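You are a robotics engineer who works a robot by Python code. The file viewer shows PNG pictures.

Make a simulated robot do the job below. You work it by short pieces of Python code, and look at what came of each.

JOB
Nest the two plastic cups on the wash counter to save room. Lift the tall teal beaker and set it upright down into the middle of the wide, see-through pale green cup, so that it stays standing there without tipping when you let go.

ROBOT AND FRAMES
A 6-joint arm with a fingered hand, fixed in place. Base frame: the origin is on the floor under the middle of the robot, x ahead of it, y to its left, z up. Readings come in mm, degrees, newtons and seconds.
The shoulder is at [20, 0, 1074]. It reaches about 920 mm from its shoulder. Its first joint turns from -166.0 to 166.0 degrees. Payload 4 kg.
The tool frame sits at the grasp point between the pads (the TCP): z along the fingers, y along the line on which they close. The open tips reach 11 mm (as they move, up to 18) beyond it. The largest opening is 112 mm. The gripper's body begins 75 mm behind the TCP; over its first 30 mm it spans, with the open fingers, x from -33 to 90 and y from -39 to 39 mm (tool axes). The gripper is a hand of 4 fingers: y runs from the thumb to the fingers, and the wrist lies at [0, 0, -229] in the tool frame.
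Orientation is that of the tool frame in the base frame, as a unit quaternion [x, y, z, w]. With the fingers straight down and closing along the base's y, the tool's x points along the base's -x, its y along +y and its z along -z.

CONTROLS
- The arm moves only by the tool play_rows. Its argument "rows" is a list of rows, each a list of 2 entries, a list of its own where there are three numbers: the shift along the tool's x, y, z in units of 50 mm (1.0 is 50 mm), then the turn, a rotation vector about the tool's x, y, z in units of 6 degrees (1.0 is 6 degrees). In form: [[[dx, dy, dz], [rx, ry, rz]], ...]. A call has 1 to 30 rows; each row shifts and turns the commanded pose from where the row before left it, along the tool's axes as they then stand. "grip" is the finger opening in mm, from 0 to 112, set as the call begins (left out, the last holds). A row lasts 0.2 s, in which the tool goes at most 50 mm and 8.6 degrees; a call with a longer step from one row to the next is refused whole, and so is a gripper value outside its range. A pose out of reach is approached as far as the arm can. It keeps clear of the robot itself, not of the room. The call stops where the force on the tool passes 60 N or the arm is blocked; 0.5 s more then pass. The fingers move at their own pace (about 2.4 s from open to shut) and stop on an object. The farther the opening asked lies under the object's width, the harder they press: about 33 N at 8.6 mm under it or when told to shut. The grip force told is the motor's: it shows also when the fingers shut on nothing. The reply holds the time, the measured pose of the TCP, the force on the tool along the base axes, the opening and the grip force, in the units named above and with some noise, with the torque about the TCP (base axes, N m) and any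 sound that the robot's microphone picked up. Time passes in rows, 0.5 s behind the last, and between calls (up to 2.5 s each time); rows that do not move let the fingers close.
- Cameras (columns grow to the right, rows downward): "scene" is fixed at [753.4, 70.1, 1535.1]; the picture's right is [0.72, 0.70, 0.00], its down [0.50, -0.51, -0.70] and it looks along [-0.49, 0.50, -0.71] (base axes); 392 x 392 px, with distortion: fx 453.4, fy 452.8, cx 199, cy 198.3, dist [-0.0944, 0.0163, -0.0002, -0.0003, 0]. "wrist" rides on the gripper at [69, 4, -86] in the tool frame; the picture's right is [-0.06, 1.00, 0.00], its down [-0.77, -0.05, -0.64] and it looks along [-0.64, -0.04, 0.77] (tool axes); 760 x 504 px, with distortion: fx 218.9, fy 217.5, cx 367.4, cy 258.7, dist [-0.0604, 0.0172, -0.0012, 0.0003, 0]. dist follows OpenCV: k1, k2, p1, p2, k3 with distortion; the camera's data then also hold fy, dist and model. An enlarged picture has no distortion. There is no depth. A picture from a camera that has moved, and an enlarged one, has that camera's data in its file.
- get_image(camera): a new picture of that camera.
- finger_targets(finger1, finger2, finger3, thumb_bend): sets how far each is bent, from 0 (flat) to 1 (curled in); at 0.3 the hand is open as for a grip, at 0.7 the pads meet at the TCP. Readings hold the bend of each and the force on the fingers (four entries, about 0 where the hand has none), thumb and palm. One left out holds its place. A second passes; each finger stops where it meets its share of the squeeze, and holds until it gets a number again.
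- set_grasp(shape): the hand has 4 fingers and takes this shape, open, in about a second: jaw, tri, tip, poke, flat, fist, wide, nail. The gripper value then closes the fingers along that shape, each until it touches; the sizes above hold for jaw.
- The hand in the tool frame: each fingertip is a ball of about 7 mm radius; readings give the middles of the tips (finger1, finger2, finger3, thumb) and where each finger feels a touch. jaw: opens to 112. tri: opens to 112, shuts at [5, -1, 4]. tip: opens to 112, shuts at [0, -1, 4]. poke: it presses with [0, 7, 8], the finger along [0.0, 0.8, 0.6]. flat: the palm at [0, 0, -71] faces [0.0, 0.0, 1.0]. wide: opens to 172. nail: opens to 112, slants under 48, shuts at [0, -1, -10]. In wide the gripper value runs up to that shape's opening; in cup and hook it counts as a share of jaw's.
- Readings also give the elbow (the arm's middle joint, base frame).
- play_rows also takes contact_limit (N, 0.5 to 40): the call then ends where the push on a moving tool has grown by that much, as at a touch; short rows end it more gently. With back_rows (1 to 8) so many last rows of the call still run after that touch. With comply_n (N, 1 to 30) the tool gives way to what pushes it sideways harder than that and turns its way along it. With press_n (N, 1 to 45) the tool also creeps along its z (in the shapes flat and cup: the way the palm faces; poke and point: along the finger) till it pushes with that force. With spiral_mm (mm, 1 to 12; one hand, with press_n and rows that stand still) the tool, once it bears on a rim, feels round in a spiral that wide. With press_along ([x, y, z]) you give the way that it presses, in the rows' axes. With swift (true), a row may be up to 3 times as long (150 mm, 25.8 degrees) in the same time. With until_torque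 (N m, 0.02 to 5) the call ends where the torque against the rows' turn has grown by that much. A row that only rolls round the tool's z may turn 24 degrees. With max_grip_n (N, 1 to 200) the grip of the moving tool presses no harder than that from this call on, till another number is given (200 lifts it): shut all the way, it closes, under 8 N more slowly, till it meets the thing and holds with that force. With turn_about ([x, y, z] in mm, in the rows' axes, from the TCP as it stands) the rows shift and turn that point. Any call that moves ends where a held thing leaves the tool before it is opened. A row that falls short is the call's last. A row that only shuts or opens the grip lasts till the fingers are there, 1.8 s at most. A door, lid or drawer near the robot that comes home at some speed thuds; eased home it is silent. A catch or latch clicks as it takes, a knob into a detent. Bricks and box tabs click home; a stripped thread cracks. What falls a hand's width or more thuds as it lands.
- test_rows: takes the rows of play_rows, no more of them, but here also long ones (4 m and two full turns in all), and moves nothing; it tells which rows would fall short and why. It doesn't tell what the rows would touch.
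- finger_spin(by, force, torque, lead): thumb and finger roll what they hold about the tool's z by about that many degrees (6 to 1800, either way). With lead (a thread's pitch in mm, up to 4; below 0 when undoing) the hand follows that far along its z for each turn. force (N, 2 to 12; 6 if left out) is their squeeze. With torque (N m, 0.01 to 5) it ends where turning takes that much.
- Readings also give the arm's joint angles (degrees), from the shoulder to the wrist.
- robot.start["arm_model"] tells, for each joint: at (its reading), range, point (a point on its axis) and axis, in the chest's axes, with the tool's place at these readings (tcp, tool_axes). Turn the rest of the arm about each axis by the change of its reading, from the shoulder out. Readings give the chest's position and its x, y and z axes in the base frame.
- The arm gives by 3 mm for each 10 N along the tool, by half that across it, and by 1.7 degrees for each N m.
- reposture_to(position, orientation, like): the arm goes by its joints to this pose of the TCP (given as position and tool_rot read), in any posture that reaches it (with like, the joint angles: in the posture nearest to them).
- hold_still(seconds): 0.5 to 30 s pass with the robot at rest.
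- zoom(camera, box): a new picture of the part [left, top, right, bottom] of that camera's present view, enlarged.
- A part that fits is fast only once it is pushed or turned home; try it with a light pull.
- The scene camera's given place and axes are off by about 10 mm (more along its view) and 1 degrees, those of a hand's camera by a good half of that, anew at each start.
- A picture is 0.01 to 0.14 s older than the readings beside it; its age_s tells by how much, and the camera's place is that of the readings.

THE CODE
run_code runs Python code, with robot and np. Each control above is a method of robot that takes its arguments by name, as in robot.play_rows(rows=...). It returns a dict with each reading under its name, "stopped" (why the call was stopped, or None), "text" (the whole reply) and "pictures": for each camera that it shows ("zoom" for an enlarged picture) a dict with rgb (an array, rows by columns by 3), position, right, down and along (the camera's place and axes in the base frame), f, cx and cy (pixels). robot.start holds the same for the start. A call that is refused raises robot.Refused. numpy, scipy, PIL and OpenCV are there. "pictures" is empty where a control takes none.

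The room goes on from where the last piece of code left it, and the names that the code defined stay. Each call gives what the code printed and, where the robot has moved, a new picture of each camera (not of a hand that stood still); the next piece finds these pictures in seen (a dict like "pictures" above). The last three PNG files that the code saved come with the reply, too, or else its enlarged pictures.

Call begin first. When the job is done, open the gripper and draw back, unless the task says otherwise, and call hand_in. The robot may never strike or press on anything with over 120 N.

Request:
begin()

```text
The code runs in /workdir/runs/start0.
clock: 0.0
position: [396.0, 235.6, 1178.0]
tool_rot: [-0.001, 1.0, 0.0, -0.001]
ft_force: [0.1, -0.6, -0.3]
torque: [0.04, 0.02, 0.02]
grip_width: 111.9
grip_force: 0.1
shape: jaw
bend: [0.3, 0.3, 0.3, 0.3]
finger forces: [0.1, 0.0, 0.1, 0.1, 0.1, 0.0]
fingertips: [[19.0, 61.6, 4.7], [0.0, 61.8, 5.8], [-18.8, 62.1, 4.7], [-0.2, -63.8, 2.9]]
joint angles: [-32.1, 16.0, 0.0, 86.6, -0.1, 77.4, -57.9]
elbow: [143.1, 76.5, 1439.8]
chest position: [-0.5, 0.9, 1073.7]
chest axes: [[1.0, 0.0, 0.0], [0.0, 1.0, 0.0], [0.0, 0.0, 1.0]]
at 0 s; pictures: scene, wrist
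```

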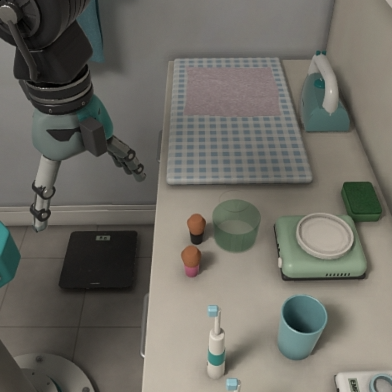

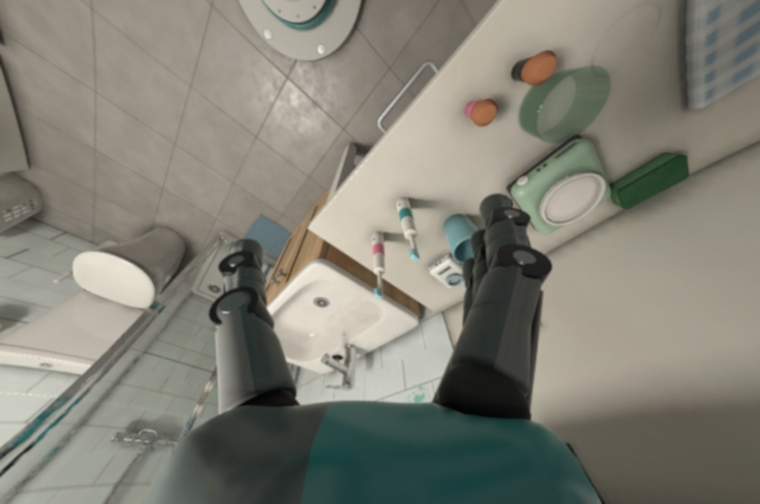

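```python
import numpy as np, cv2
from PIL import Image
s=robot.start
print({k:v for k,v in s.items() if k not in('pictures','text')})
for c,p in s['pictures'].items():
    print(c,{k:v for k,v in p.items() if k!='rgb'})
z1=robot.zoom(camera='scene',box=[170,180,300,310])
z2=robot.zoom(camera='scene',box=[240,262,370,392])
z3=robot.zoom(camera='scene',box=[140,160,372,392])
for z in (z1,z2,z3):
    print({k:v for k,v in z['pictures']['zoom'].items() if k!='rgb'}, z['pictures']['zoom']['rgb'].shape)
```

```text
{'stopped': None, 'clock': 0.0, 'position': [396.0, 235.6, 1178.0], 'tool_rot': [-0.001, 1.0, 0.0, -0.001], 'ft_force': [0.1, -0.6, -0.3], 'torque': [0.04, 0.02, 0.02], 'grip_width': 111.9, 'grip_force': 0.1, 'shape': 'jaw', 'bend': [0.3, 0.3, 0.3, 0.3], 'finger forces': [0.1, 0.0, 0.1, 0.1, 0.1, 0.0], 'fingertips': [[19.0, 61.6, 4.7], [0.0, 61.8, 5.8], [-18.8, 62.1, 4.7], [-0.2, -63.8, 2.9]], 'joint angles': [-32.1, 16.0, 0.0, 86.6, -0.1, 77.4, -57.9], 'elbow': [143.1, 76.5, 1439.8], 'chest position': [-0.5, 0.9, 1073.7], 'chest axes': [[1.0, 0.0, 0.0], [0.0, 1.0, 0.0], [0.0, 0.0, 1.0]], 'arm_model': {'at': [-32.06, 16.01, 0.0, 86.64, -0.05, 77.35, -57.89], 'range': [[-164.0, 164.0], [-84.0, 118.0], [0.0, 0.0], [2.0, 147.0], [-84.0, 84.0], [-115.0, 115.0], [-172.0, 172.0]], 'point': [[20.0, 0.0, -164.7], [20.0, 0.0, 0.0], [47.2, 17.1, 112.0], [141.2, 75.9, 363.1], [333.2, 196.2, 350.5], [397.4, 236.5, 333.5], [397.4, 236.5, 263.5]], 'axis': [[0.0, 0.0, -1.0], [-0.5308, 0.8475, 0.0], [0.0, 0.0, 0.0], [-0.5308, 0.8475, 0.0], [-0.1855, -0.1162, -0.9757], [-0.5316, 0.847, 0.0002], [-0.0001, 0.0002, -1.0]], 'slides': [False, False, False, False, False, False, False], 'tcp': [397.4, 236.5, 104.7], 'tool_axes': [[-1.0, 0.0, 0.0001], [0.0, 1.0, 0.0002], [-0.0001, 0.0002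, -1.0]]}}
scene {'position': array([ 753.4,   70.1, 1535.1]), 'right': array([0.7153, 0.6988, 0.    ]), 'down': array([ 0.4992, -0.5109, -0.6999]), 'along': array([-0.4891,  0.5006, -0.7143]), 'f': 453.4, 'cx': 199.0, 'cy': 198.3, 'fy': 452.8, 'dist': array([-0.0944,  0.0163, -0.0002, -0.0003,  0.    ]), 'model': 'radial', 'age_s': 0.028}
wrist {'position': array([ 327.9,  242. , 1263.7]), 'right': array([ 6.30e-02,  9.98e-01, -2.00e-04]), 'down': array([ 0.7644, -0.0482,  0.643 ]), 'along': array([ 0.6417, -0.0407, -0.7658]), 'f': 218.9, 'cx': 367.4, 'cy': 258.7, 'fy': 217.5, 'dist': array([-0.0604,  0.0172, -0.0012,  0.0003,  0.    ]), 'model': 'radial', 'age_s': 0.043}
{'position': array([ 753.4,   70.1, 1535.1]), 'right': array([0.7153, 0.6988, 0.    ]), 'down': array([ 0.4992, -0.5109, -0.6999]), 'along': array([-0.4891,  0.5006, -0.7143]), 'f': 1351.8, 'cx': 87.1, 'cy': 54.8, 'age_s': 0.028} (392, 392, 3)
{'position': array([ 753.4,   70.1, 1535.1]), 'right': array([0.7153, 0.6988, 0.    ]), 'down': array([ 0.4992, -0.5109, -0.6999]), 'along': array([-0.4891,  0.5006, -0.7143]), 'f': 1304.0, 'cx': -117.1, 'cy': -184.0, 'age_s': 0.028} (392, 392, 3)
{'position': array([ 753.4,   70.1, 1535.1]), 'right': array([0.7153, 0.6988, 0.    ]), 'down': array([ 0.4992, -0.5109, -0.6999]), 'along': array([-0.4891,  0.5006, -0.7143]), 'f': 743.0, 'cx': 98.8, 'cy': 63.6, 'age_s': 0.028} (392, 392, 3)
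at 0 s; pictures: 002_zoom.png, 003_zoom.png, 004_zoom.png
```

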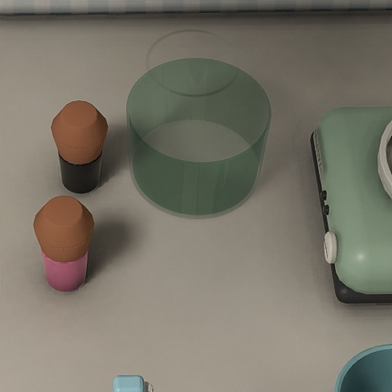

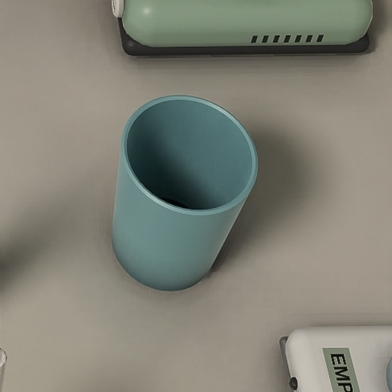

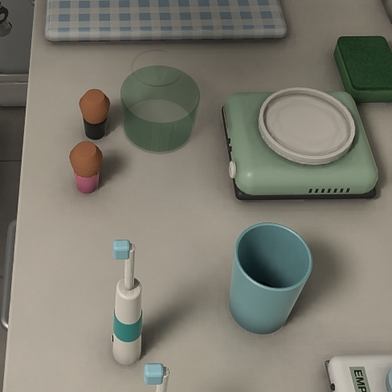

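```python
from scipy.spatial.transform import Rotation as R
from scipy.optimize import least_squares
def ray(p,u,v):
    if 'dist' in p and p['dist'] is not None:
        K=np.array([[p['f'],0,p['cx']],[0,p.get('fy',p['f']),p['cy']],[0,0,1]])
        x,y=cv2.undistortPointsIter(np.array([[[u,v]]],float),K,np.array(p['dist'],float),None,None,(3,100,1e-9))[0,0]
    else:
        x=(u-p['cx'])/p['f'];y=(v-p['cy'])/p.get('fy',p['f'])
    d=x*np.array(p['right'])+y*np.array(p['down'])+np.array(p['along'])
    return np.array(p['position'],float),d/np.linalg.norm(d)
def proj(p,P):
    P=np.atleast_2d(P)-np.array(p['position'])
    x=P@p['right'];y=P@p['down'];z=P@p['along']
    x=x/z;y=y/z
    if 'dist' in p and p['dist'] is not None:
        k1,k2,p1,p2,k3=p['dist'];r2=x*x+y*y
        g=1+k1*r2+k2*r2**2+k3*r2**3
        x,y=x*g+2*p1*x*y+p2*(r2+2*x*x),y*g+p1*(r2+2*y*y)+2*p2*x*y
    return np.c_[p['cx']+p['f']*x,p['cy']+p.get('fy',p['f'])*y]
def tri(*rs):
    A=np.zeros((3,3));b=np.zeros(3)
    for o,d in rs:
        M=np.eye(3)-np.outer(d,d);A+=M;b+=M@o
    P=np.linalg.solve(A,b)
    return P.round(1),[round(np.linalg.norm(np.cross(P-o,d)),1) for o,d in rs]
def onz(r,z):
    o,d=r;return o+d*(z-o[2])/d[2]
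S0=s['pictures']['scene'];W0=s['pictures']['wrist']
Zg=z1['pictures']['zoom'];Zt=z2['pictures']['zoom'];Za=z3['pictures']['zoom']
w1=robot.zoom(camera='wrist',box=[450,30,640,156])['pictures']['zoom']
w2=robot.zoom(camera='wrist',box=[350,180,540,306])['pictures']['zoom']
print(w1['rgb'].shape)
print('pink brush top',tri(ray(S0,191,254),ray(W0,484,112)))
print('black brush top',tri(ray(S0,197,222),ray(W0,540,67)))
print('toothbrush head',tri(ray(S0,213,311),ray(W0,414,254)))
print('toothbrush head2',tri(ray(S0,233,385),ray(W0,378,293)))
print('plate',tri(ray(S0,324,234),ray(W0,574,200)))
```

```text
(505, 760, 3)
pink brush top (array([377.1, 430.5, 850.1]), [np.float64(3.1), np.float64(3.1)])
black brush top (array([323.8, 502.1, 841.9]), [np.float64(2.1), np.float64(2.1)])
toothbrush head (array([546.9, 304.5, 998.2]), [np.float64(3.4), np.float64(3.4)])
toothbrush head2 (array([ 633.3,  245.9, 1000.7]), [np.float64(4.2), np.float64(4.2)])
plate (array([534.1, 643.3, 863.8]), [np.float64(2.1), np.float64(2.1)])
at 0 s; pictures: 005_zoom.png, 006_zoom.png
```

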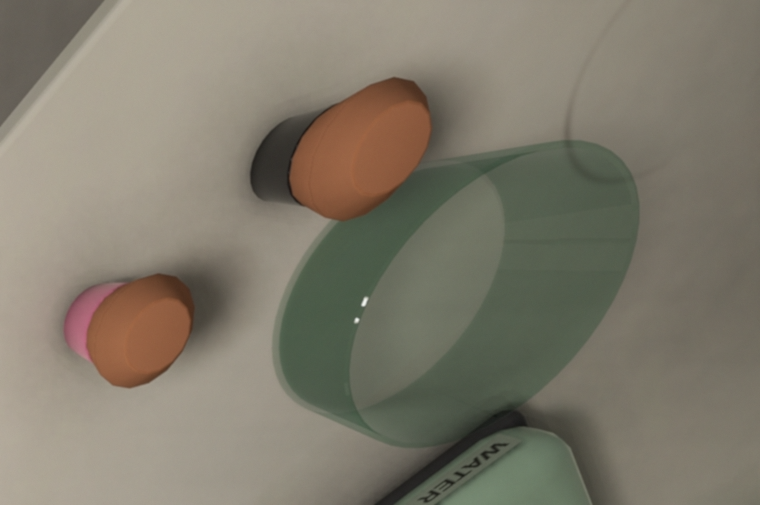

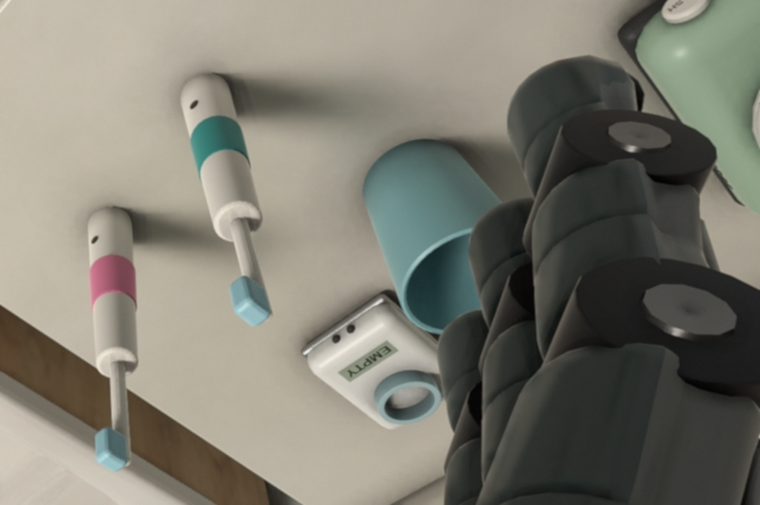

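```python
def circ(c,r,z,n=360):
    t=np.linspace(0,2*np.pi,n,endpoint=False)
    return np.c_[c[0]+r*np.cos(t),c[1]+r*np.sin(t),np.full(n,z)]
def cres(p,pts,c,r,z):
    q=proj(p,circ(c,r,z,1440))
    pts=np.array(pts,float)
    out=[]
    cen=q.mean(0)
    for a in pts:
        i=np.argmin(((q-a)**2).sum(1));t=q[(i+1)%len(q)]-q[i-1];t/=np.linalg.norm(t)
        out.append(t[0]*(a-q[i])[1]-t[1]*(a-q[i])[0])
    return np.array(out)
def fitc(obs,x0):
    f=lambda x:np.concatenate([cres(p,pts,x[:2],x[2],x[3]) for p,pts in obs])
    r=least_squares(f,x0,diff_step=1e-4);return r.x.round(1),np.abs(r.fun).max().round(1)
print('green rim',fitc([(Zg,[(127,110),(198,58),(270,110),(200,162),(150,73),(250,146)]),(w1,[(580,141),(638,200),(420,447),(350,380),(440,208),(560,378)])],[380,560,50,860]))
print('green base',fitc([(Zg,[(132,170),(195,219),(259,172),(197,121)]),(w1,[(274,350),(330,225),(505,230),(340,408)])],[380,560,50,800]))
print('teal rim',fitc([(Zt,[(121,145),(180,95),(258,165),(200,215)]),(w2,[(399,290),(432,333),(470,228),(420,253)])],[620,470,40,900]))
print('teal base',fitc([(Zt,[(112,245),(160,291),(200,277),(125,275)]),(w2,[(363,185),(420,139),(380,154),(455,148)])],[620,470,35,800]))
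print('tb base',tri(ray(Za,127,355),ray(w2,205,92)))
```

```text
green rim (array([378.1, 562.9,  49.5, 857.9]), np.float64(5.6))
green base (array([377.6, 564.9,  46.6, 790.6]), np.float64(2.5))
teal rim (array([618.4, 441.6,  37.4, 906.8]), np.float64(5.5))
teal base (array([618.5, 442.8,  28.7, 798.6]), np.float64(4.9))
tb base (array([553.8, 311.3, 795.6]), [np.float64(3.1), np.float64(3.1)])
at 0 s; pictures: none, as the robot has not moved
```

```python
last=s
def upd(r):
    global last
    last=r;return r
def show(r):
    print({k:r.get(k) for k in ('stopped','clock','position','tool_rot','ft_force','torque','grip_width','grip_force','finger forces')})
Rdown=R.from_quat([0,1,0,0])
cmdP=np.array(s['position'],float);cmdR=R.from_quat(s['tool_rot'])
def mkrows(P,Rt,step=30,ang=6,P0=None,R0=None):
    P0=cmdP if P0 is None else P0;R0=cmdR if R0 is None else R0
    P=np.array(P,float);rv=(R0.inv()*Rt).as_rotvec()
    n=int(max(1,np.ceil(np.linalg.norm(P-P0)/step),np.ceil(np.degrees(np.linalg.norm(rv))/ang)))
    rows=[];Rc=R0
    for i in range(n):
        d=Rc.inv().apply((P-P0)/n)
        rows.append([(d/50).tolist(),(np.degrees(rv)/n/6).tolist()])
        Rc=Rc*R.from_rotvec(rv/n)
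    return rows
def go(P,Rt=None,step=30,ang=6,pad=1,**kw):
    global cmdP,cmdR
    Rt=cmdR if Rt is None else Rt
    rows=mkrows(P,Rt,step,ang)+[[[0,0,0],[0,0,0]]]*pad
    assert len(rows)<=30,len(rows)
    r=upd(robot.play_rows(rows=rows,**kw))
    if r['stopped']:
        cmdP=np.array(r['position'],float);cmdR=R.from_quat(r['tool_rot'])
    else:
        cmdP=np.array(P,float);cmdR=Rt
    show(r);return r
print(robot.test_rows(rows=mkrows([618,442,885],Rdown))['text'])
print(robot.test_rows(rows=mkrows([378,563,885],Rdown))['text'])
for px in [(392,200),(350,110),(165,150),(143,380)]:
    print(px,onz(ray(S0,*px),795).round())
r=go([450,440,1120],Rdown)
Wa=robot.get_image(camera='wrist')['pictures']['wrist']
r=go([665,440,1090],Rdown)
```

```text
would fall short: row 13, 14, 15 (row 13: the arm is stretched; short by 24.0 mm and 0.0 degrees; no clear posture reaches the last pose from here; it does with the tool turned by [21.0, -21.0, 0.0] degrees about the base axes)
fingertips at the last pose, as now bent (base frame): [[602.0, 504.0, 882.0], [621.0, 504.0, 882.0], [640.0, 504.0, 882.0], [620.0, 378.0, 884.0]]
every row is in reach
fingertips at the last pose, as now bent (base frame): [[362.0, 626.0, 882.0], [381.0, 626.0, 882.0], [400.0, 626.0, 882.0], [381.0, 500.0, 884.0]]
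(392, 200) [570. 897. 795.]
(350, 110) [ 309. 1147.  795.]
(165, 150) [ 64. 652. 795.]
(143, 380) [476. 221. 795.]
{'stopped': None, 'clock': 2.1, 'position': [451.5, 441.1, 1120.3], 'tool_rot': [-0.001, 1.0, -0.001, -0.001], 'ft_force': [0.0, -0.2, 0.3], 'torque': [0.03, 0.04, 0.02], 'grip_width': 111.9, 'grip_force': 0.0, 'finger forces': [0.0, 0.1, 0.0, 0.0, 0.0, 0.0]}
{'stopped': None, 'clock': 3.0, 'position': [484.0, 438.3, 1116.8], 'tool_rot': [-0.001, 1.0, 0.0, -0.001], 'ft_force': [-1.1, -0.4, -0.4], 'torque': [-0.01, 0.03, -0.01], 'grip_width': 111.9, 'grip_force': 0.2, 'finger forces': [0.0, 0.0, 0.0, 0.0, 0.1, 0.1]}
at 3 s; pictures: scene, wrist
```

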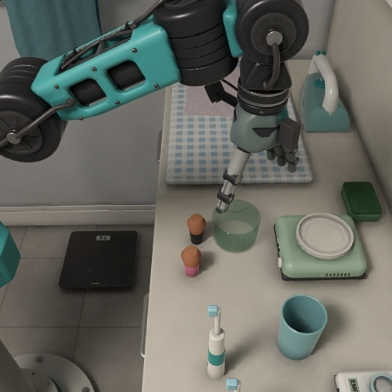

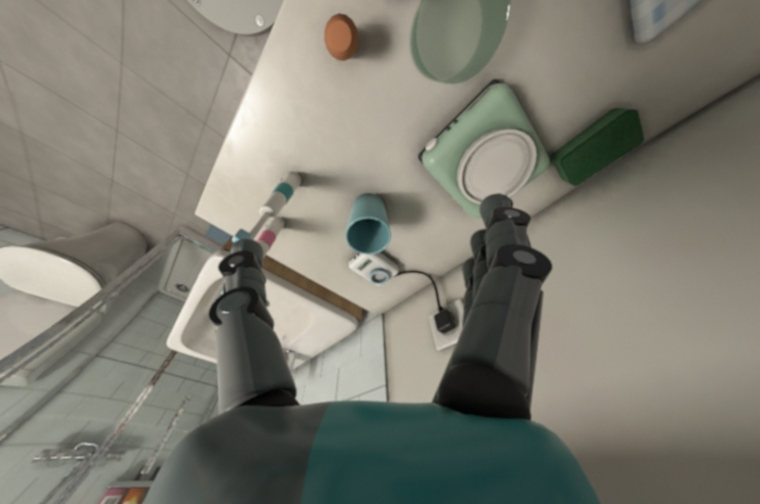

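```python
print(last['text'])
Wb=seen['wrist']
print(robot.test_rows(rows=[[[0,0,0],[0,0,0]]])['text'])
cmdP=np.array(last['position'],float);cmdR=R.from_quat(last['tool_rot'])
def ori(az,tilt):
    a=np.radians(az);t=np.radians(tilt)
    h=np.array([np.cos(a),np.sin(a),0]);up=np.array([0,0,1.])
    z=h*np.sin(t)-up*np.cos(t); x=h*np.cos(t)+up*np.sin(t)   # camera on the far/top side
    return R.from_matrix(np.c_[x,np.cross(z,x),z])
wb1=robot.zoom(camera='wrist',box=[300,170,450,290])['pictures']['zoom']
wb2=robot.zoom(camera='wrist',box=[380,0,540,106])['pictures']['zoom']
# chain test
P1=np.array([420,400,1120.]);Ra=R.from_euler('z',-70,degrees=True)*Rdown;Rb=ori(30,0)
rows=mkrows(P1,Rdown,step=200)+mkrows(P1,Ra,ang=90,P0=P1,R0=Rdown)+mkrows(P1,Rb,ang=90,P0=P1,R0=Ra)
for tilt in (20,25,30):
    Rg=ori(30,tilt);P2=np.array([618,442,1000.])
    rr=rows+mkrows(P1,Rg,ang=90,P0=P1,R0=Rb)+mkrows(P2,Rg,step=100,P0=P1,R0=Rg)+mkrows([618,442,885],Rg,step=100,P0=P2,R0=Rg)
    print(tilt,robot.test_rows(rows=rr)['text'])
```

```text
clock: 3.0
position: [484.0, 438.3, 1116.8]
tool_rot: [-0.001, 1.0, 0.0, -0.001]
ft_force: [-1.1, -0.4, -0.4]
torque: [-0.01, 0.03, -0.01]
grip_width: 111.9
grip_force: 0.2
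shape: jaw
bend: [0.3, 0.3, 0.3, 0.3]
finger forces: [0.0, 0.0, 0.0, 0.0, 0.1, 0.1]
fingertips: [[19.0, 61.6, 4.7], [0.0, 61.8, 5.8], [-18.8, 62.1, 4.7], [-0.2, -63.8, 2.9]]
joint angles: [-43.4, 60.3, 0.0, 15.2, 0.1, 104.4, -46.7]
elbow: [279.4, 245.2, 1232.3]
out of reach, approached as far as the arm can: row 2 (row 2: the arm is stretched; short by 22.0 mm and 0.0 degrees)
joints allow a turn about the tool's z of: [220.0, -120.0]
chest position: [-0.5, 0.9, 1073.7]
chest axes: [[1.0, 0.0, 0.0], [0.0, 1.0, 0.0], [0.0, 0.0, 1.0]]
every row is in reach
fingertips at the last pose, as now bent (base frame): [[465.0, 502.0, 1111.0], [484.0, 502.0, 1111.0], [503.0, 502.0, 1112.0], [483.0, 376.0, 1113.0]]
20 every row is in reach
fingertips at the last pose, as now bent (base frame): [[666.0, 399.0, 887.0], [650.0, 390.0, 881.0], [635.0, 381.0, 874.0], [587.0, 499.0, 882.0]]
25 every row is in reach
fingertips at the last pose, as now bent (base frame): [[666.0, 399.0, 889.0], [651.0, 390.0, 881.0], [636.0, 382.0, 873.0], [588.0, 499.0, 882.0]]
30 every row is in reach
fingertips at the last pose, as now bent (base frame): [[666.0, 399.0, 891.0], [651.0, 390.0, 881.0], [637.0, 382.0, 872.0], [588.0, 499.0, 883.0]]
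at 3 s; pictures: scene, wrist, 014_zoom.png, 015_zoom.png
```

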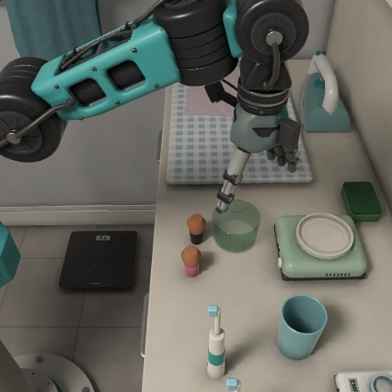

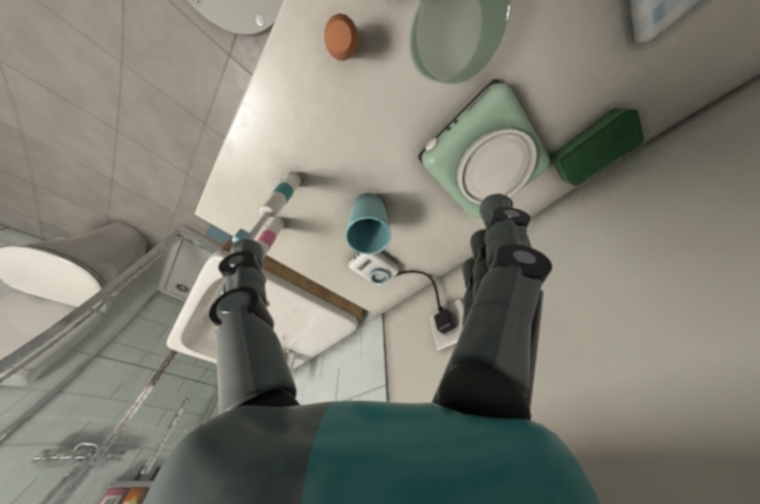

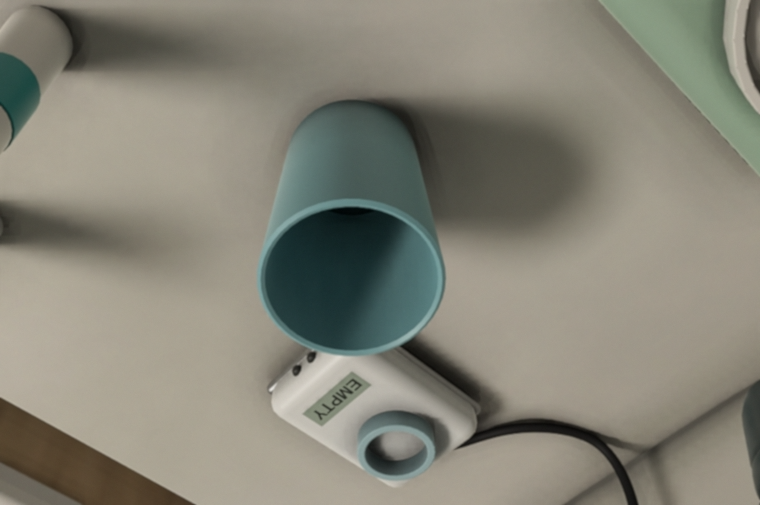

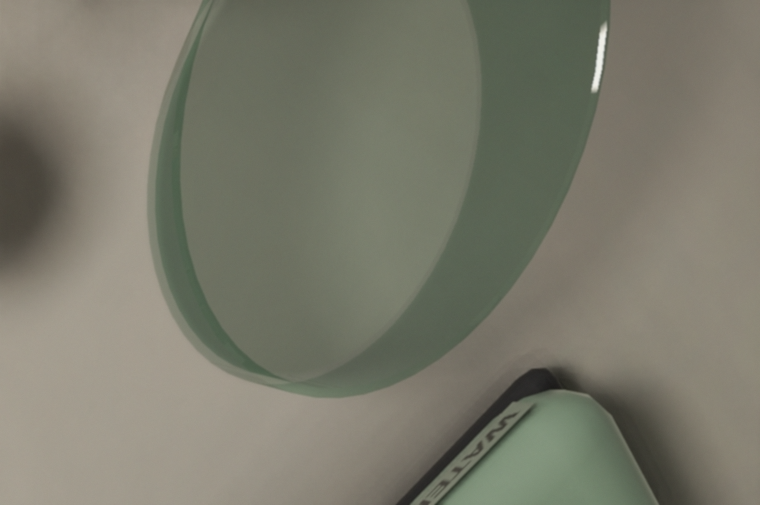

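```python
go(P1,Rdown)
go(P1,Ra,ang=7);go(P1,Rb,ang=7)
print(last['joint angles'])
Rg=ori(50,25)
go([378,563,1020],Rg,step=25,pad=2)
print(last['joint angles'])
Wc=robot.get_image(camera='wrist')['pictures']['wrist']
print(proj(Wc,[[378,563,860],[378,563,795]]))
```

```text
{'stopped': None, 'clock': 4.2, 'position': [419.7, 400.8, 1120.0], 'tool_rot': [-0.001, 1.0, 0.001, 0.0], 'ft_force': [0.2, 0.6, -0.7], 'torque': [-0.03, -0.05, -0.01], 'grip_width': 111.9, 'grip_force': 0.1, 'finger forces': [0.0, 0.0, 0.0, 0.0, 0.0, 0.0]}
{'stopped': None, 'clock': 6.6, 'position': [419.8, 400.6, 1119.7], 'tool_rot': [0.574, 0.819, -0.002, 0.001], 'ft_force': [0.0, 0.2, -0.2], 'torque': [0.0, 0.01, 0.02], 'grip_width': 111.9, 'grip_force': 0.0, 'finger forces': [0.0, 0.1, 0.1, 0.1, 0.0, 0.0]}
{'stopped': None, 'clock': 9.4, 'position': [419.7, 400.7, 1119.9], 'tool_rot': [0.967, 0.255, 0.001, 0.003], 'ft_force': [0.9, 0.8, 0.7], 'torque': [-0.06, -0.01, -0.01], 'grip_width': 111.9, 'grip_force': 0.1, 'finger forces': [0.0, 0.1, 0.0, 0.0, 0.1, 0.0]}
[-45.5, 36.8, 0.0, 62.9, 1.9, 80.3, 104.1]
{'stopped': None, 'clock': 11.4, 'position': [379.2, 565.6, 1019.1], 'tool_rot': [0.885, 0.411, 0.2, -0.092], 'ft_force': [-0.1, -0.2, 0.1], 'torque': [-0.02, -0.01, 0.02], 'grip_width': 111.9, 'grip_force': 0.0, 'finger forces': [0.0, 0.0, 0.0, 0.0, 0.0, 0.0]}
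[-59.6, 42.5, 0.0, 75.6, 5.3, 36.8, 95.7]
[[372.70980537 225.69808878]
 [372.86108084 221.13751485]]
at 11 s; pictures: scene, wrist
```

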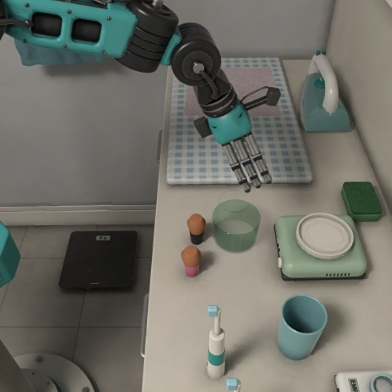

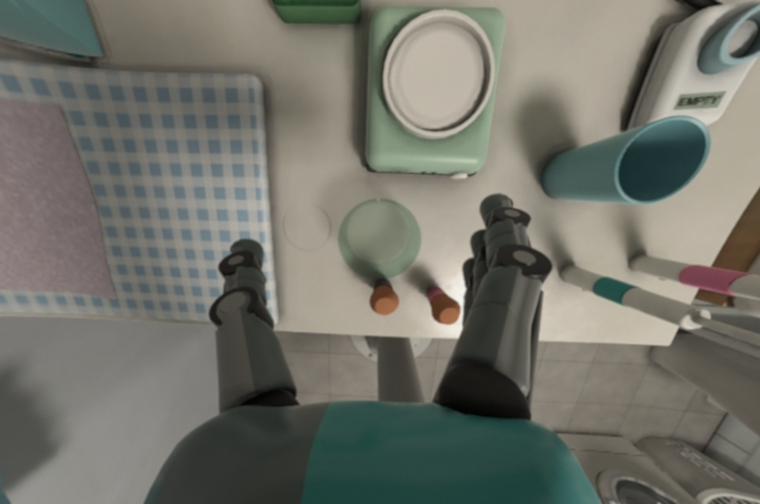

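```python
views={}
def snap(name,C,half=50):
    r=robot.get_image(camera='wrist');W=r['pictures']['wrist']
    u,v=proj(W,C)[0]
    hw=half*1.5
    box=[int(max(0,u-hw)),int(max(0,v-half)),int(min(760,u+hw)),int(min(504,v+half))]
    z=robot.zoom(camera='wrist',box=box)
    Z=z['pictures']['zoom'];views[name]=dict(Z=Z,W=W,P=np.array(last['position']),Q=np.array(last['tool_rot']))
    return Z
upd(robot.hold_still(seconds=0.5))
snap('g1',[378,552,840],56)
snap('t1',[618,442,870],75)
go([378,555,945],Rg,step=20,pad=3)
snap('g2',[378,552,840],80)
```

```text
{'stopped': None, 'clock': 13.4, 'position': [377.6, 556.9, 943.7], 'tool_rot': [0.885, 0.411, 0.199, -0.092], 'ft_force': [0.4, 0.2, -0.2], 'torque': [0.02, -0.02, -0.01], 'grip_width': 111.9, 'grip_force': 0.1, 'finger forces': [0.1, 0.0, 0.0, 0.0, 0.0, 0.1]}
at 13 s; pictures: scene, wrist, 028_zoom.png, 030_zoom.png, 033_zoom.png
```

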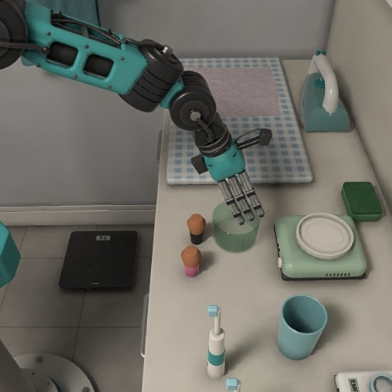

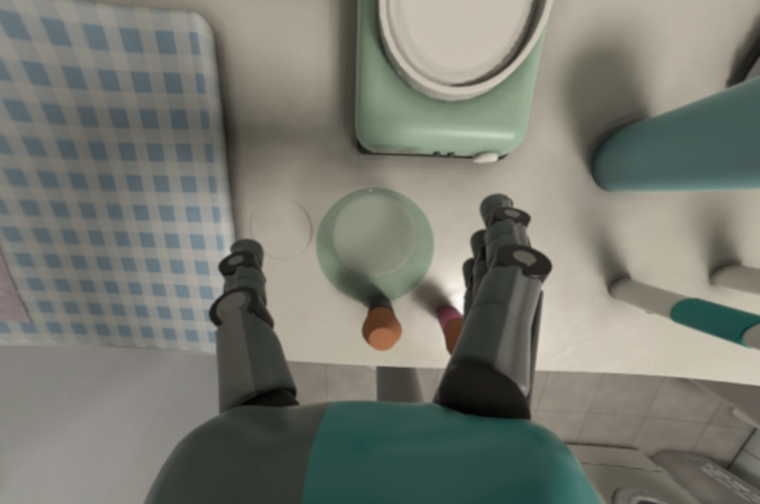

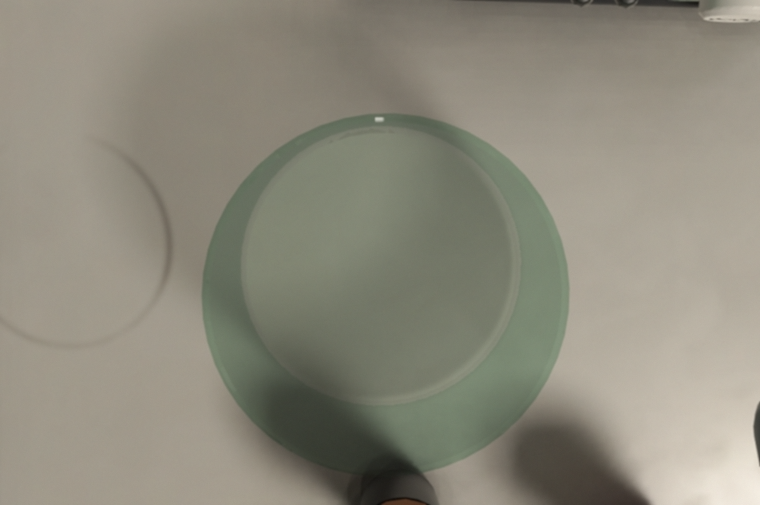

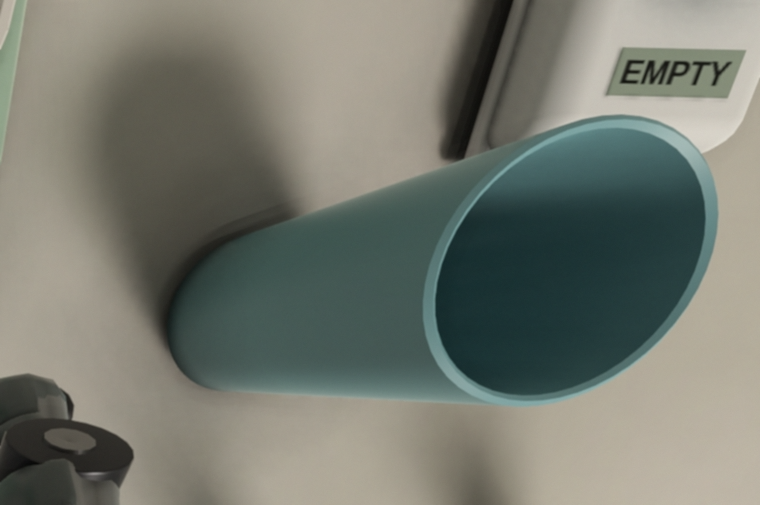

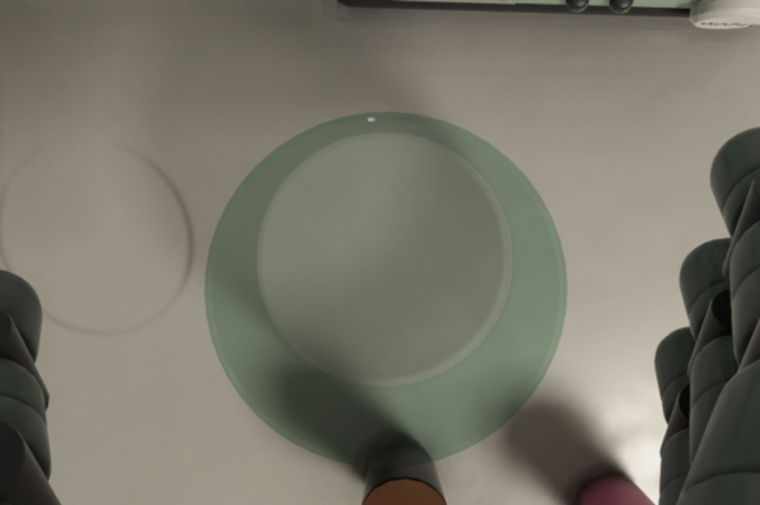

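```python
go([378,555,1040],Rg,step=25)
Rt=ori(28,25)
go([500,490,1040],Rt,step=25,pad=3)
snap('g3',[378,552,830],70)
snap('t2',[615,438,870],60)
go([600,430,1010],Rt,step=25,pad=3)
print(last['joint angles'], 'reach' in last['text'])
snap('t3',[615,438,880],60)
```

```text
{'stopped': None, 'clock': 14.7, 'position': [379.4, 557.0, 1039.4], 'tool_rot': [0.885, 0.411, 0.199, -0.092], 'ft_force': [-0.3, 0.5, -0.3], 'torque': [0.0, -0.01, 0.01], 'grip_width': 111.9, 'grip_force': 0.0, 'finger forces': [0.0, 0.0, 0.0, 0.1, 0.0, 0.0]}
{'stopped': None, 'clock': 16.6, 'position': [499.7, 490.8, 1039.8], 'tool_rot': [0.948, 0.235, 0.211, -0.052], 'ft_force': [-0.5, -1.2, -0.3], 'torque': [-0.05, 0.01, 0.02], 'grip_width': 111.9, 'grip_force': 0.1, 'finger forces': [0.0, 0.0, 0.1, 0.1, 0.0, 0.0]}
{'stopped': None, 'clock': 18.3, 'position': [598.0, 430.7, 1009.3], 'tool_rot': [0.948, 0.235, 0.211, -0.052], 'ft_force': [0.7, -0.2, 0.5], 'torque': [0.0, 0.03, 0.0], 'grip_width': 111.9, 'grip_force': 0.1, 'finger forces': [0.1, 0.0, 0.0, 0.0, 0.0, 0.0]}
[-38.8, 52.2, 0.0, 57.5, 6.7, 45.4, 95.1] False
at 18 s; pictures: scene, wrist, 038_zoom.png, 040_zoom.png, 043_zoom.png
```

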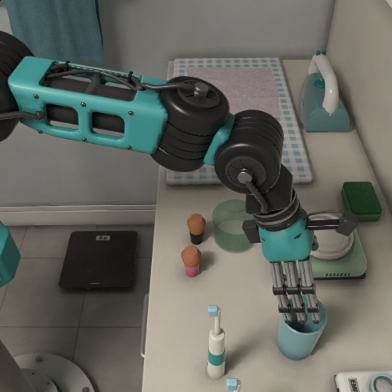

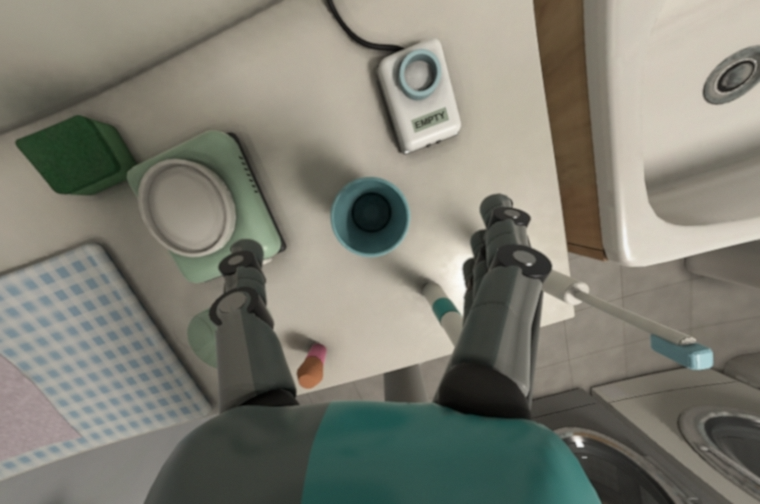

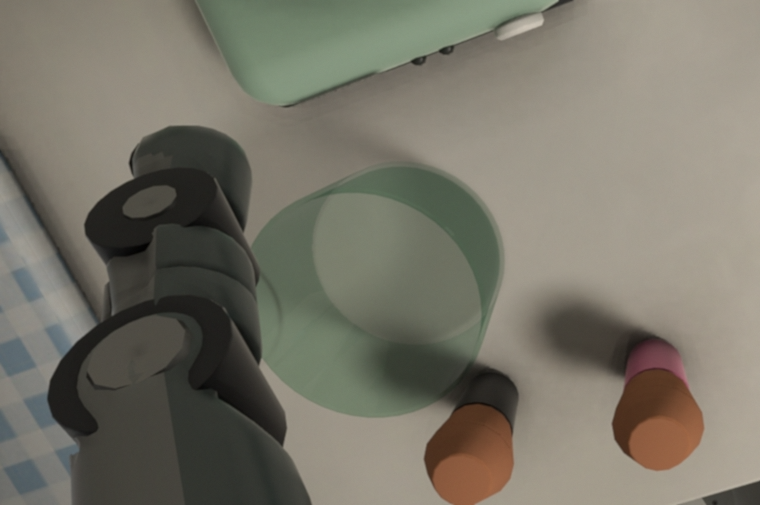

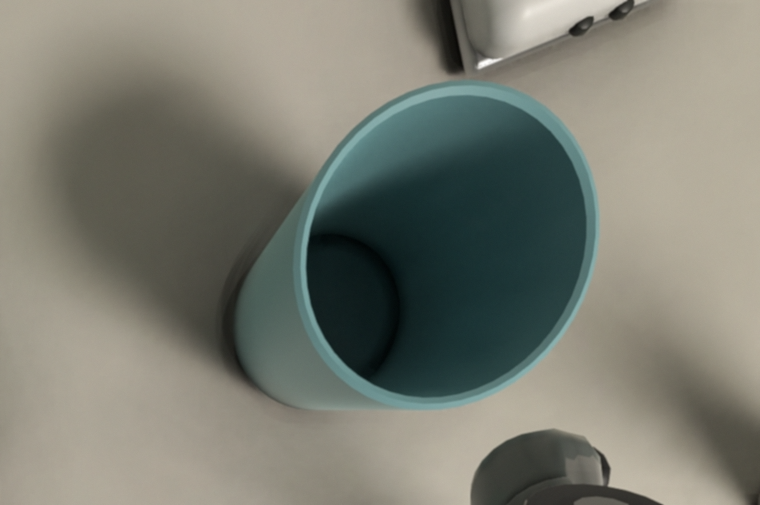

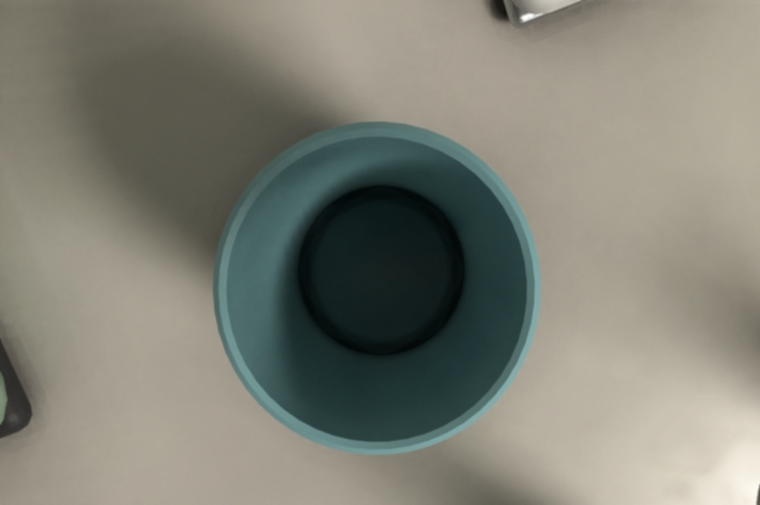

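```python
def adj(p,c):
    M=np.c_[p['right'],p['down'],p['along']]
    q=dict(p);M2=M@R.from_rotvec(np.radians(c[:3])).as_matrix()
    q['right'],q['down'],q['along']=M2.T;q['position']=np.array(p['position'])+M@c[3:6]
    return q
V=lambda n:views[n]['Z']
obs={
'tr':[(V('t3'),[(213,290),(378,121),(541,290),(378,455)]),
      (V('t2'),[(293,268),(468,81),(599,222),(425,410)]),
      (V('t1'),[(423,305),(620,115),(718,212),(522,406)]),
      (wb1,[(257,280),(352,199),(446,280),(352,356)]),
      (w2,[(399,290),(432,333)])],
'tb':[(V('t2'),[(236,330),(258,385),(290,405)]),(V('t1'),[(169,335),(185,372),(190,275)]),(wb1,[(352,100),(310,116),(395,114)]),(w2,[(363,185),(420,139),(380,154)])],
'gr':[(V('g1'),[(202,292),(385,113),(569,292),(300,452),(480,449)]),
      (V('g2'),[(205,288),(386,112),(567,288),(300,443),(480,438)]),
      (V('g3'),[(378,417),(355,193),(482,305),(280,380)]),
      (wb2,[(335,397),(180,160),(610,20),(540,245)]),
      (w1,[(580,141),(638,200),(420,447),(350,380)])],
'gb':[(V('g1'),[(241,266),(521,266),(381,406)]),(V('g2'),[(257,260),(512,260),(385,387),(385,132)]),
      (V('g3'),[(400,161),(504,262),(313,245),(415,344)]),(wb2,[(148,200),(482,90)]),(w1,[(274,350),(505,230)])]}
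def F(x):
    c=x[:6];t=x[6:8];g=x[8:10];z0,ht,hg,rtr,rtb,rgr,rgb=x[10:]
    out=[c[:3]/0.6,c[3:]/4]
    for k,(cc,r,z) in dict(tr=(t,rtr,z0+ht),tb=(t,rtb,z0+1),gr=(g,rgr,z0+hg),gb=(g,rgb,z0)).items():
        for p,pts in obs[k]: out.append(cres(adj(p,c),pts,cc,r,z)/2.5)
    return np.concatenate(out)
x0=np.r_[np.zeros(6),615,438,378,552,795,110,65,37,29,49,46]
res=least_squares(F,x0,x_scale=1.0,diff_step=None,loss='soft_l1')
x=res.x;cal=x[:6]
print('cal',cal.round(2));print('teal',x[6:8].round(1),'green',x[8:10].round(1));print('z0,ht,hg,rtr,rtb,rgr,rgb',x[10:].round(1))
print((res.fun*2.5).round(1))
print(np.sqrt(np.diag(np.linalg.inv(res.jac.T@res.jac))).round(2))
print('toothbrush',tri(ray(adj(W0,cal),414,254),ray(adj(views['t3']['W'],cal),0,0))[1] if 0 else '')
print('pink tb head',tri(ray(adj(W0,cal),378,293),ray(adj(views['t3']['W'],cal),682,351)))
print('teal tb base',onz(ray(adj(views['g2']['W'],cal),622,290),x[10]+8), 'pink base',onz(ray(adj(views['g1']['W'],cal),640,263),x[10]+8))
```

```text
cal [ 0.21  0.1  -0.35  0.44  0.16  2.67]
teal [608.9 434.8] green [374.3 545.7]
z0,ht,hg,rtr,rtb,rgr,rgb [815.2  99.8  61.   36.1  29.7  47.2  44.9]
[ 0.9  0.4 -1.5  0.3  0.1  1.7  1.6  2.6 -1.6 -1.5  0.1 -0.8  0.6  0.8
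  0.1 -1.9  0.7  0.9 -1.3 -1.6 -0.1 -0.3  1.6 -0.3 -1.9 -1.  -0.4  0.6
 -0.1 -1.   0.8 -1.5  2.4  0.8  2.   3.9  3.3  0.1 -0.5 -0.   1.4 -1.9
  0.9  1.8 -4.3 -2.4  1.2 -4.2 -1.9  1.7  4.  -0.9 -1.1 -0.4  2.8 -1.
  0.1 -0.7  0.7 -0.7  1.9 -2.6  0.6 -0.3  0.1 -0.6 -0.3 -0.8  0.7  0.8
 -0.  -1.4  0.8]
[0.17 0.11 0.12 0.71 2.03 3.8  1.1  0.39 0.88 0.63 4.82 1.15 1.09 0.21
 0.62 0.28 0.31]
toothbrush 
pink tb head (array([ 623.2,  243. , 1006.7]), [np.float64(1.2), np.float64(1.2)])
teal tb base [539.17139771 314.08692235 823.16641178] pink base [624.99058902 256.84397162 823.16641178]
at 18 s; pictures: none, as the robot has not moved
```

```python
Rt=ori(32,20);h=np.array([np.cos(np.radians(32)),np.sin(np.radians(32)),0])
T=np.array([608.9,434.8,0]);G=np.array([374.3,545.7,0])
go(T-3.5*h+[0,0,965],Rt,step=15,pad=3,grip=70)
print(last['fingertips'])
Wf=adj(robot.get_image(camera='wrist')['pictures']['wrist'],cal)
tips=np.array(last['position'])+R.from_quat(last['tool_rot']).apply(last['fingertips'])
print(tips.round(1))
im=cv2.resize(Wf['rgb'][130:380,200:560],None,fx=3,fy=3,interpolation=cv2.INTER_CUBIC)
for t in tips:
    u,v=proj(Wf,t)[0];rad=7*218.9/((t-Wf['position'])@Wf['along'])
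    cv2.circle(im,(int((u-200+.5)*3),int((v-130+.5)*3)),int(rad*3),(255,0,0),1)
for u,v in proj(Wf,circ(T,36.1,915,60)): cv2.circle(im,(int((u-200+.5)*3),int((v-130+.5)*3)),1,(255,255,0),-1)
Image.fromarray(im).save('ov.png')
```

```text
{'stopped': None, 'clock': 20.0, 'position': [605.3, 433.7, 965.0], 'tool_rot': [0.947, 0.27, 0.167, -0.048], 'ft_force': [0.2, -0.4, -0.5], 'torque': [0.03, 0.0, 0.01], 'grip_width': 68.2, 'grip_force': 0.0, 'finger forces': [0.0, 0.1, 0.1, 0.0, 0.1, 0.0]}
[[18.9, 40.9, 3.9], [0.0, 41.1, 4.5], [-18.4, 41.1, 4.1], [0.3, -44.8, 3.1]]
[[643.1 409.  967.8]
 [628.3 399.6 960.7]
 [613.5 390.4 954.8]
 [582.8 472.5 962.2]]
at 20 s; pictures: scene, wrist, ov.png
```

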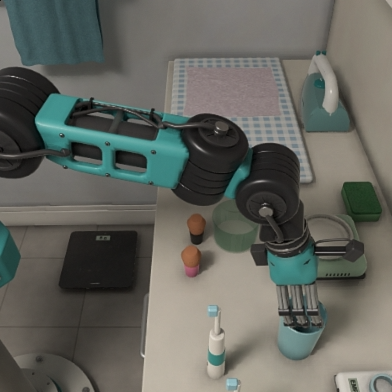

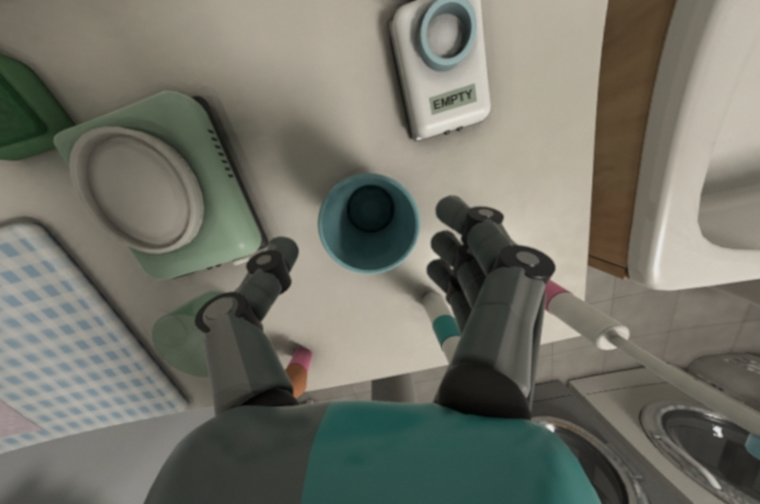

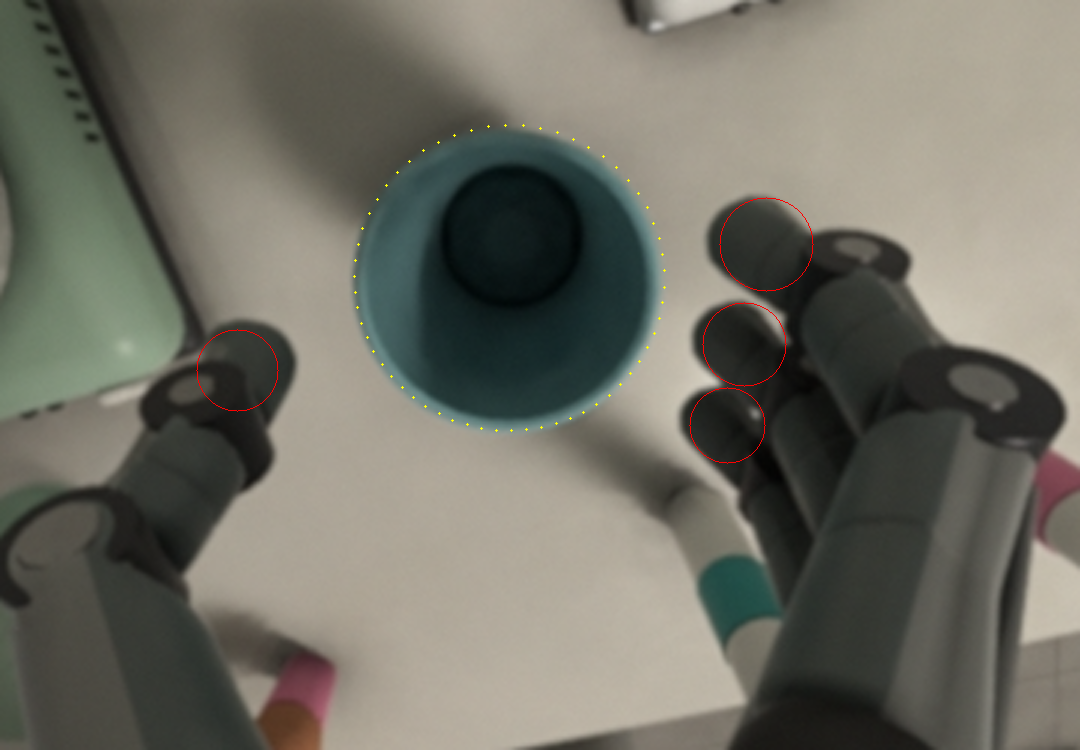

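```python
snap('t4',T+[0,0,905],70)
go(T-1.5*h+[0,0,965],Rt,pad=4,grip=104)
go(T-1.5*h+[0,0,925],Rt,step=8,pad=2,contact_limit=4)
print(last['fingertips'])
snap('t5',T+[0,0,905],105)
zs=robot.zoom(camera='scene',box=[240,262,370,392])['pictures']['zoom']
```

```text
{'stopped': None, 'clock': 21.2, 'position': [606.0, 433.8, 965.4], 'tool_rot': [0.947, 0.27, 0.167, -0.048], 'ft_force': [-0.3, -0.4, 0.2], 'torque': [-0.02, 0.01, 0.03], 'grip_width': 104.2, 'grip_force': 0.0, 'finger forces': [0.0, 0.1, 0.0, 0.0, 0.0, 0.1]}
{'stopped': None, 'clock': 23.3, 'position': [608.2, 435.2, 925.8], 'tool_rot': [0.947, 0.27, 0.167, -0.048], 'ft_force': [0.2, 0.5, -0.9], 'torque': [0.01, -0.01, -0.01], 'grip_width': 104.8, 'grip_force': 0.1, 'finger forces': [0.0, 0.0, 0.0, 0.1, 0.1, 0.0]}
[[18.6, 58.9, 5.3], [-0.6, 59.5, 5.4], [-19.1, 59.4, 4.5], [-0.2, -59.9, 3.3]]
at 23 s; pictures: scene, wrist, 049_zoom.png, 053_zoom.png, 054_zoom.png
```

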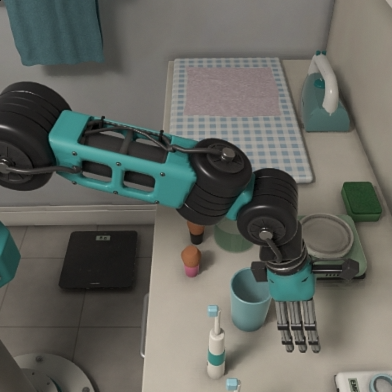

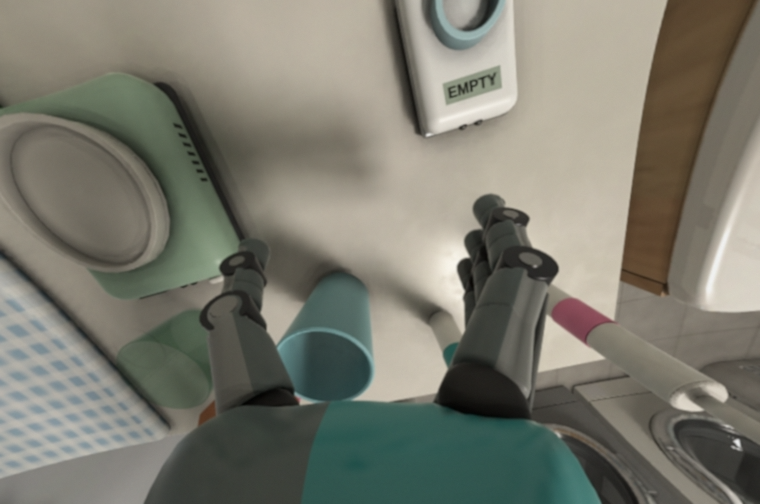

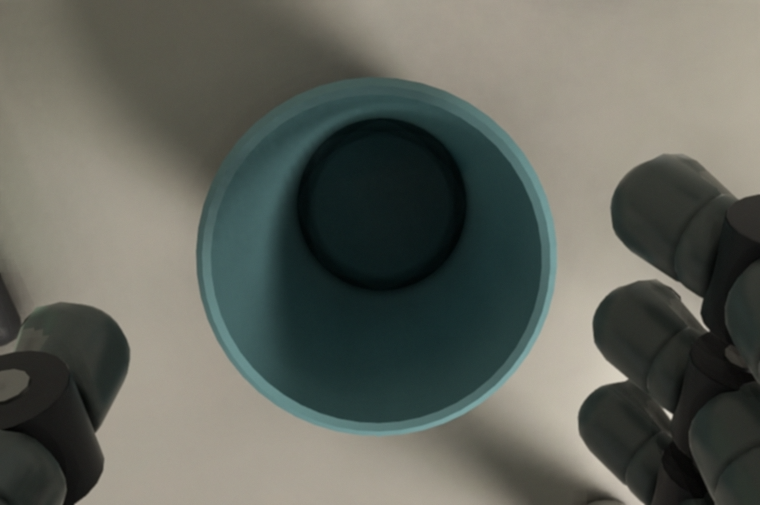

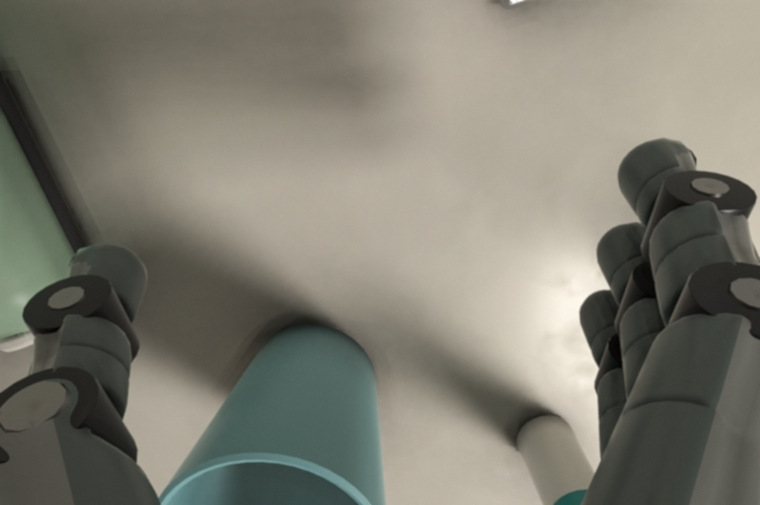

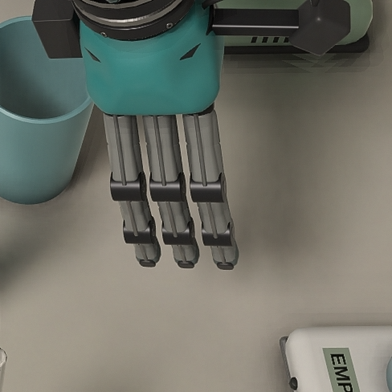

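```python
print(last['text'])
W5=views['t5']['W']
print('rim guess',onz(ray(adj(W5,cal),326,365),912).round(1))
go(T-1.5*h+[0,0,1020],Rt,step=15,pad=3)
a=robot.zoom(camera='scene',box=[170,190,370,390])['pictures']['zoom']
upd(robot.hold_still(seconds=2))
T2=onz(ray(adj(W5,cal),326,365),912);T2[2]=0
snap('u1',T2+[0,0,880],65)
```

```text
clock: 23.3
position: [608.2, 435.2, 925.8]
tool_rot: [0.947, 0.27, 0.167, -0.048]
ft_force: [0.2, 0.5, -0.9]
mean force: [0.22, -0.28, 0.02]
torque: [0.01, -0.01, -0.01]
grip_width: 104.8
grip_force: 0.1
shape: jaw
bend: [0.33, 0.33, 0.33, 0.33]
finger forces: [0.0, 0.0, 0.0, 0.1, 0.1, 0.0]
fingertips: [[18.6, 58.9, 5.3], [-0.6, 59.5, 5.4], [-19.1, 59.4, 4.5], [-0.2, -59.9, 3.3]]
joint angles: [-37.4, 62.2, 0.0, 50.5, 2.8, 47.4, 93.2]
elbow: [304.6, 221.5, 1222.3]
joints allow a turn about the tool's z of: [80.0, -260.0]
chest position: [-0.5, 0.9, 1073.7]
chest axes: [[1.0, 0.0, 0.0], [0.0, 1.0, 0.0], [0.0, 0.0, 1.0]]
rim guess [517.9 419.4 912. ]
{'stopped': None, 'clock': 25.4, 'position': [607.6, 434.7, 1019.5], 'tool_rot': [0.947, 0.27, 0.167, -0.048], 'ft_force': [-0.2, 1.4, -0.3], 'torque': [0.0, 0.0, -0.02], 'grip_width': 104.8, 'grip_force': 0.0, 'finger forces': [0.1, 0.0, 0.0, 0.0, 0.0, 0.0]}
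at 27 s; pictures: scene, wrist, 057_zoom.png, 060_zoom.png
```

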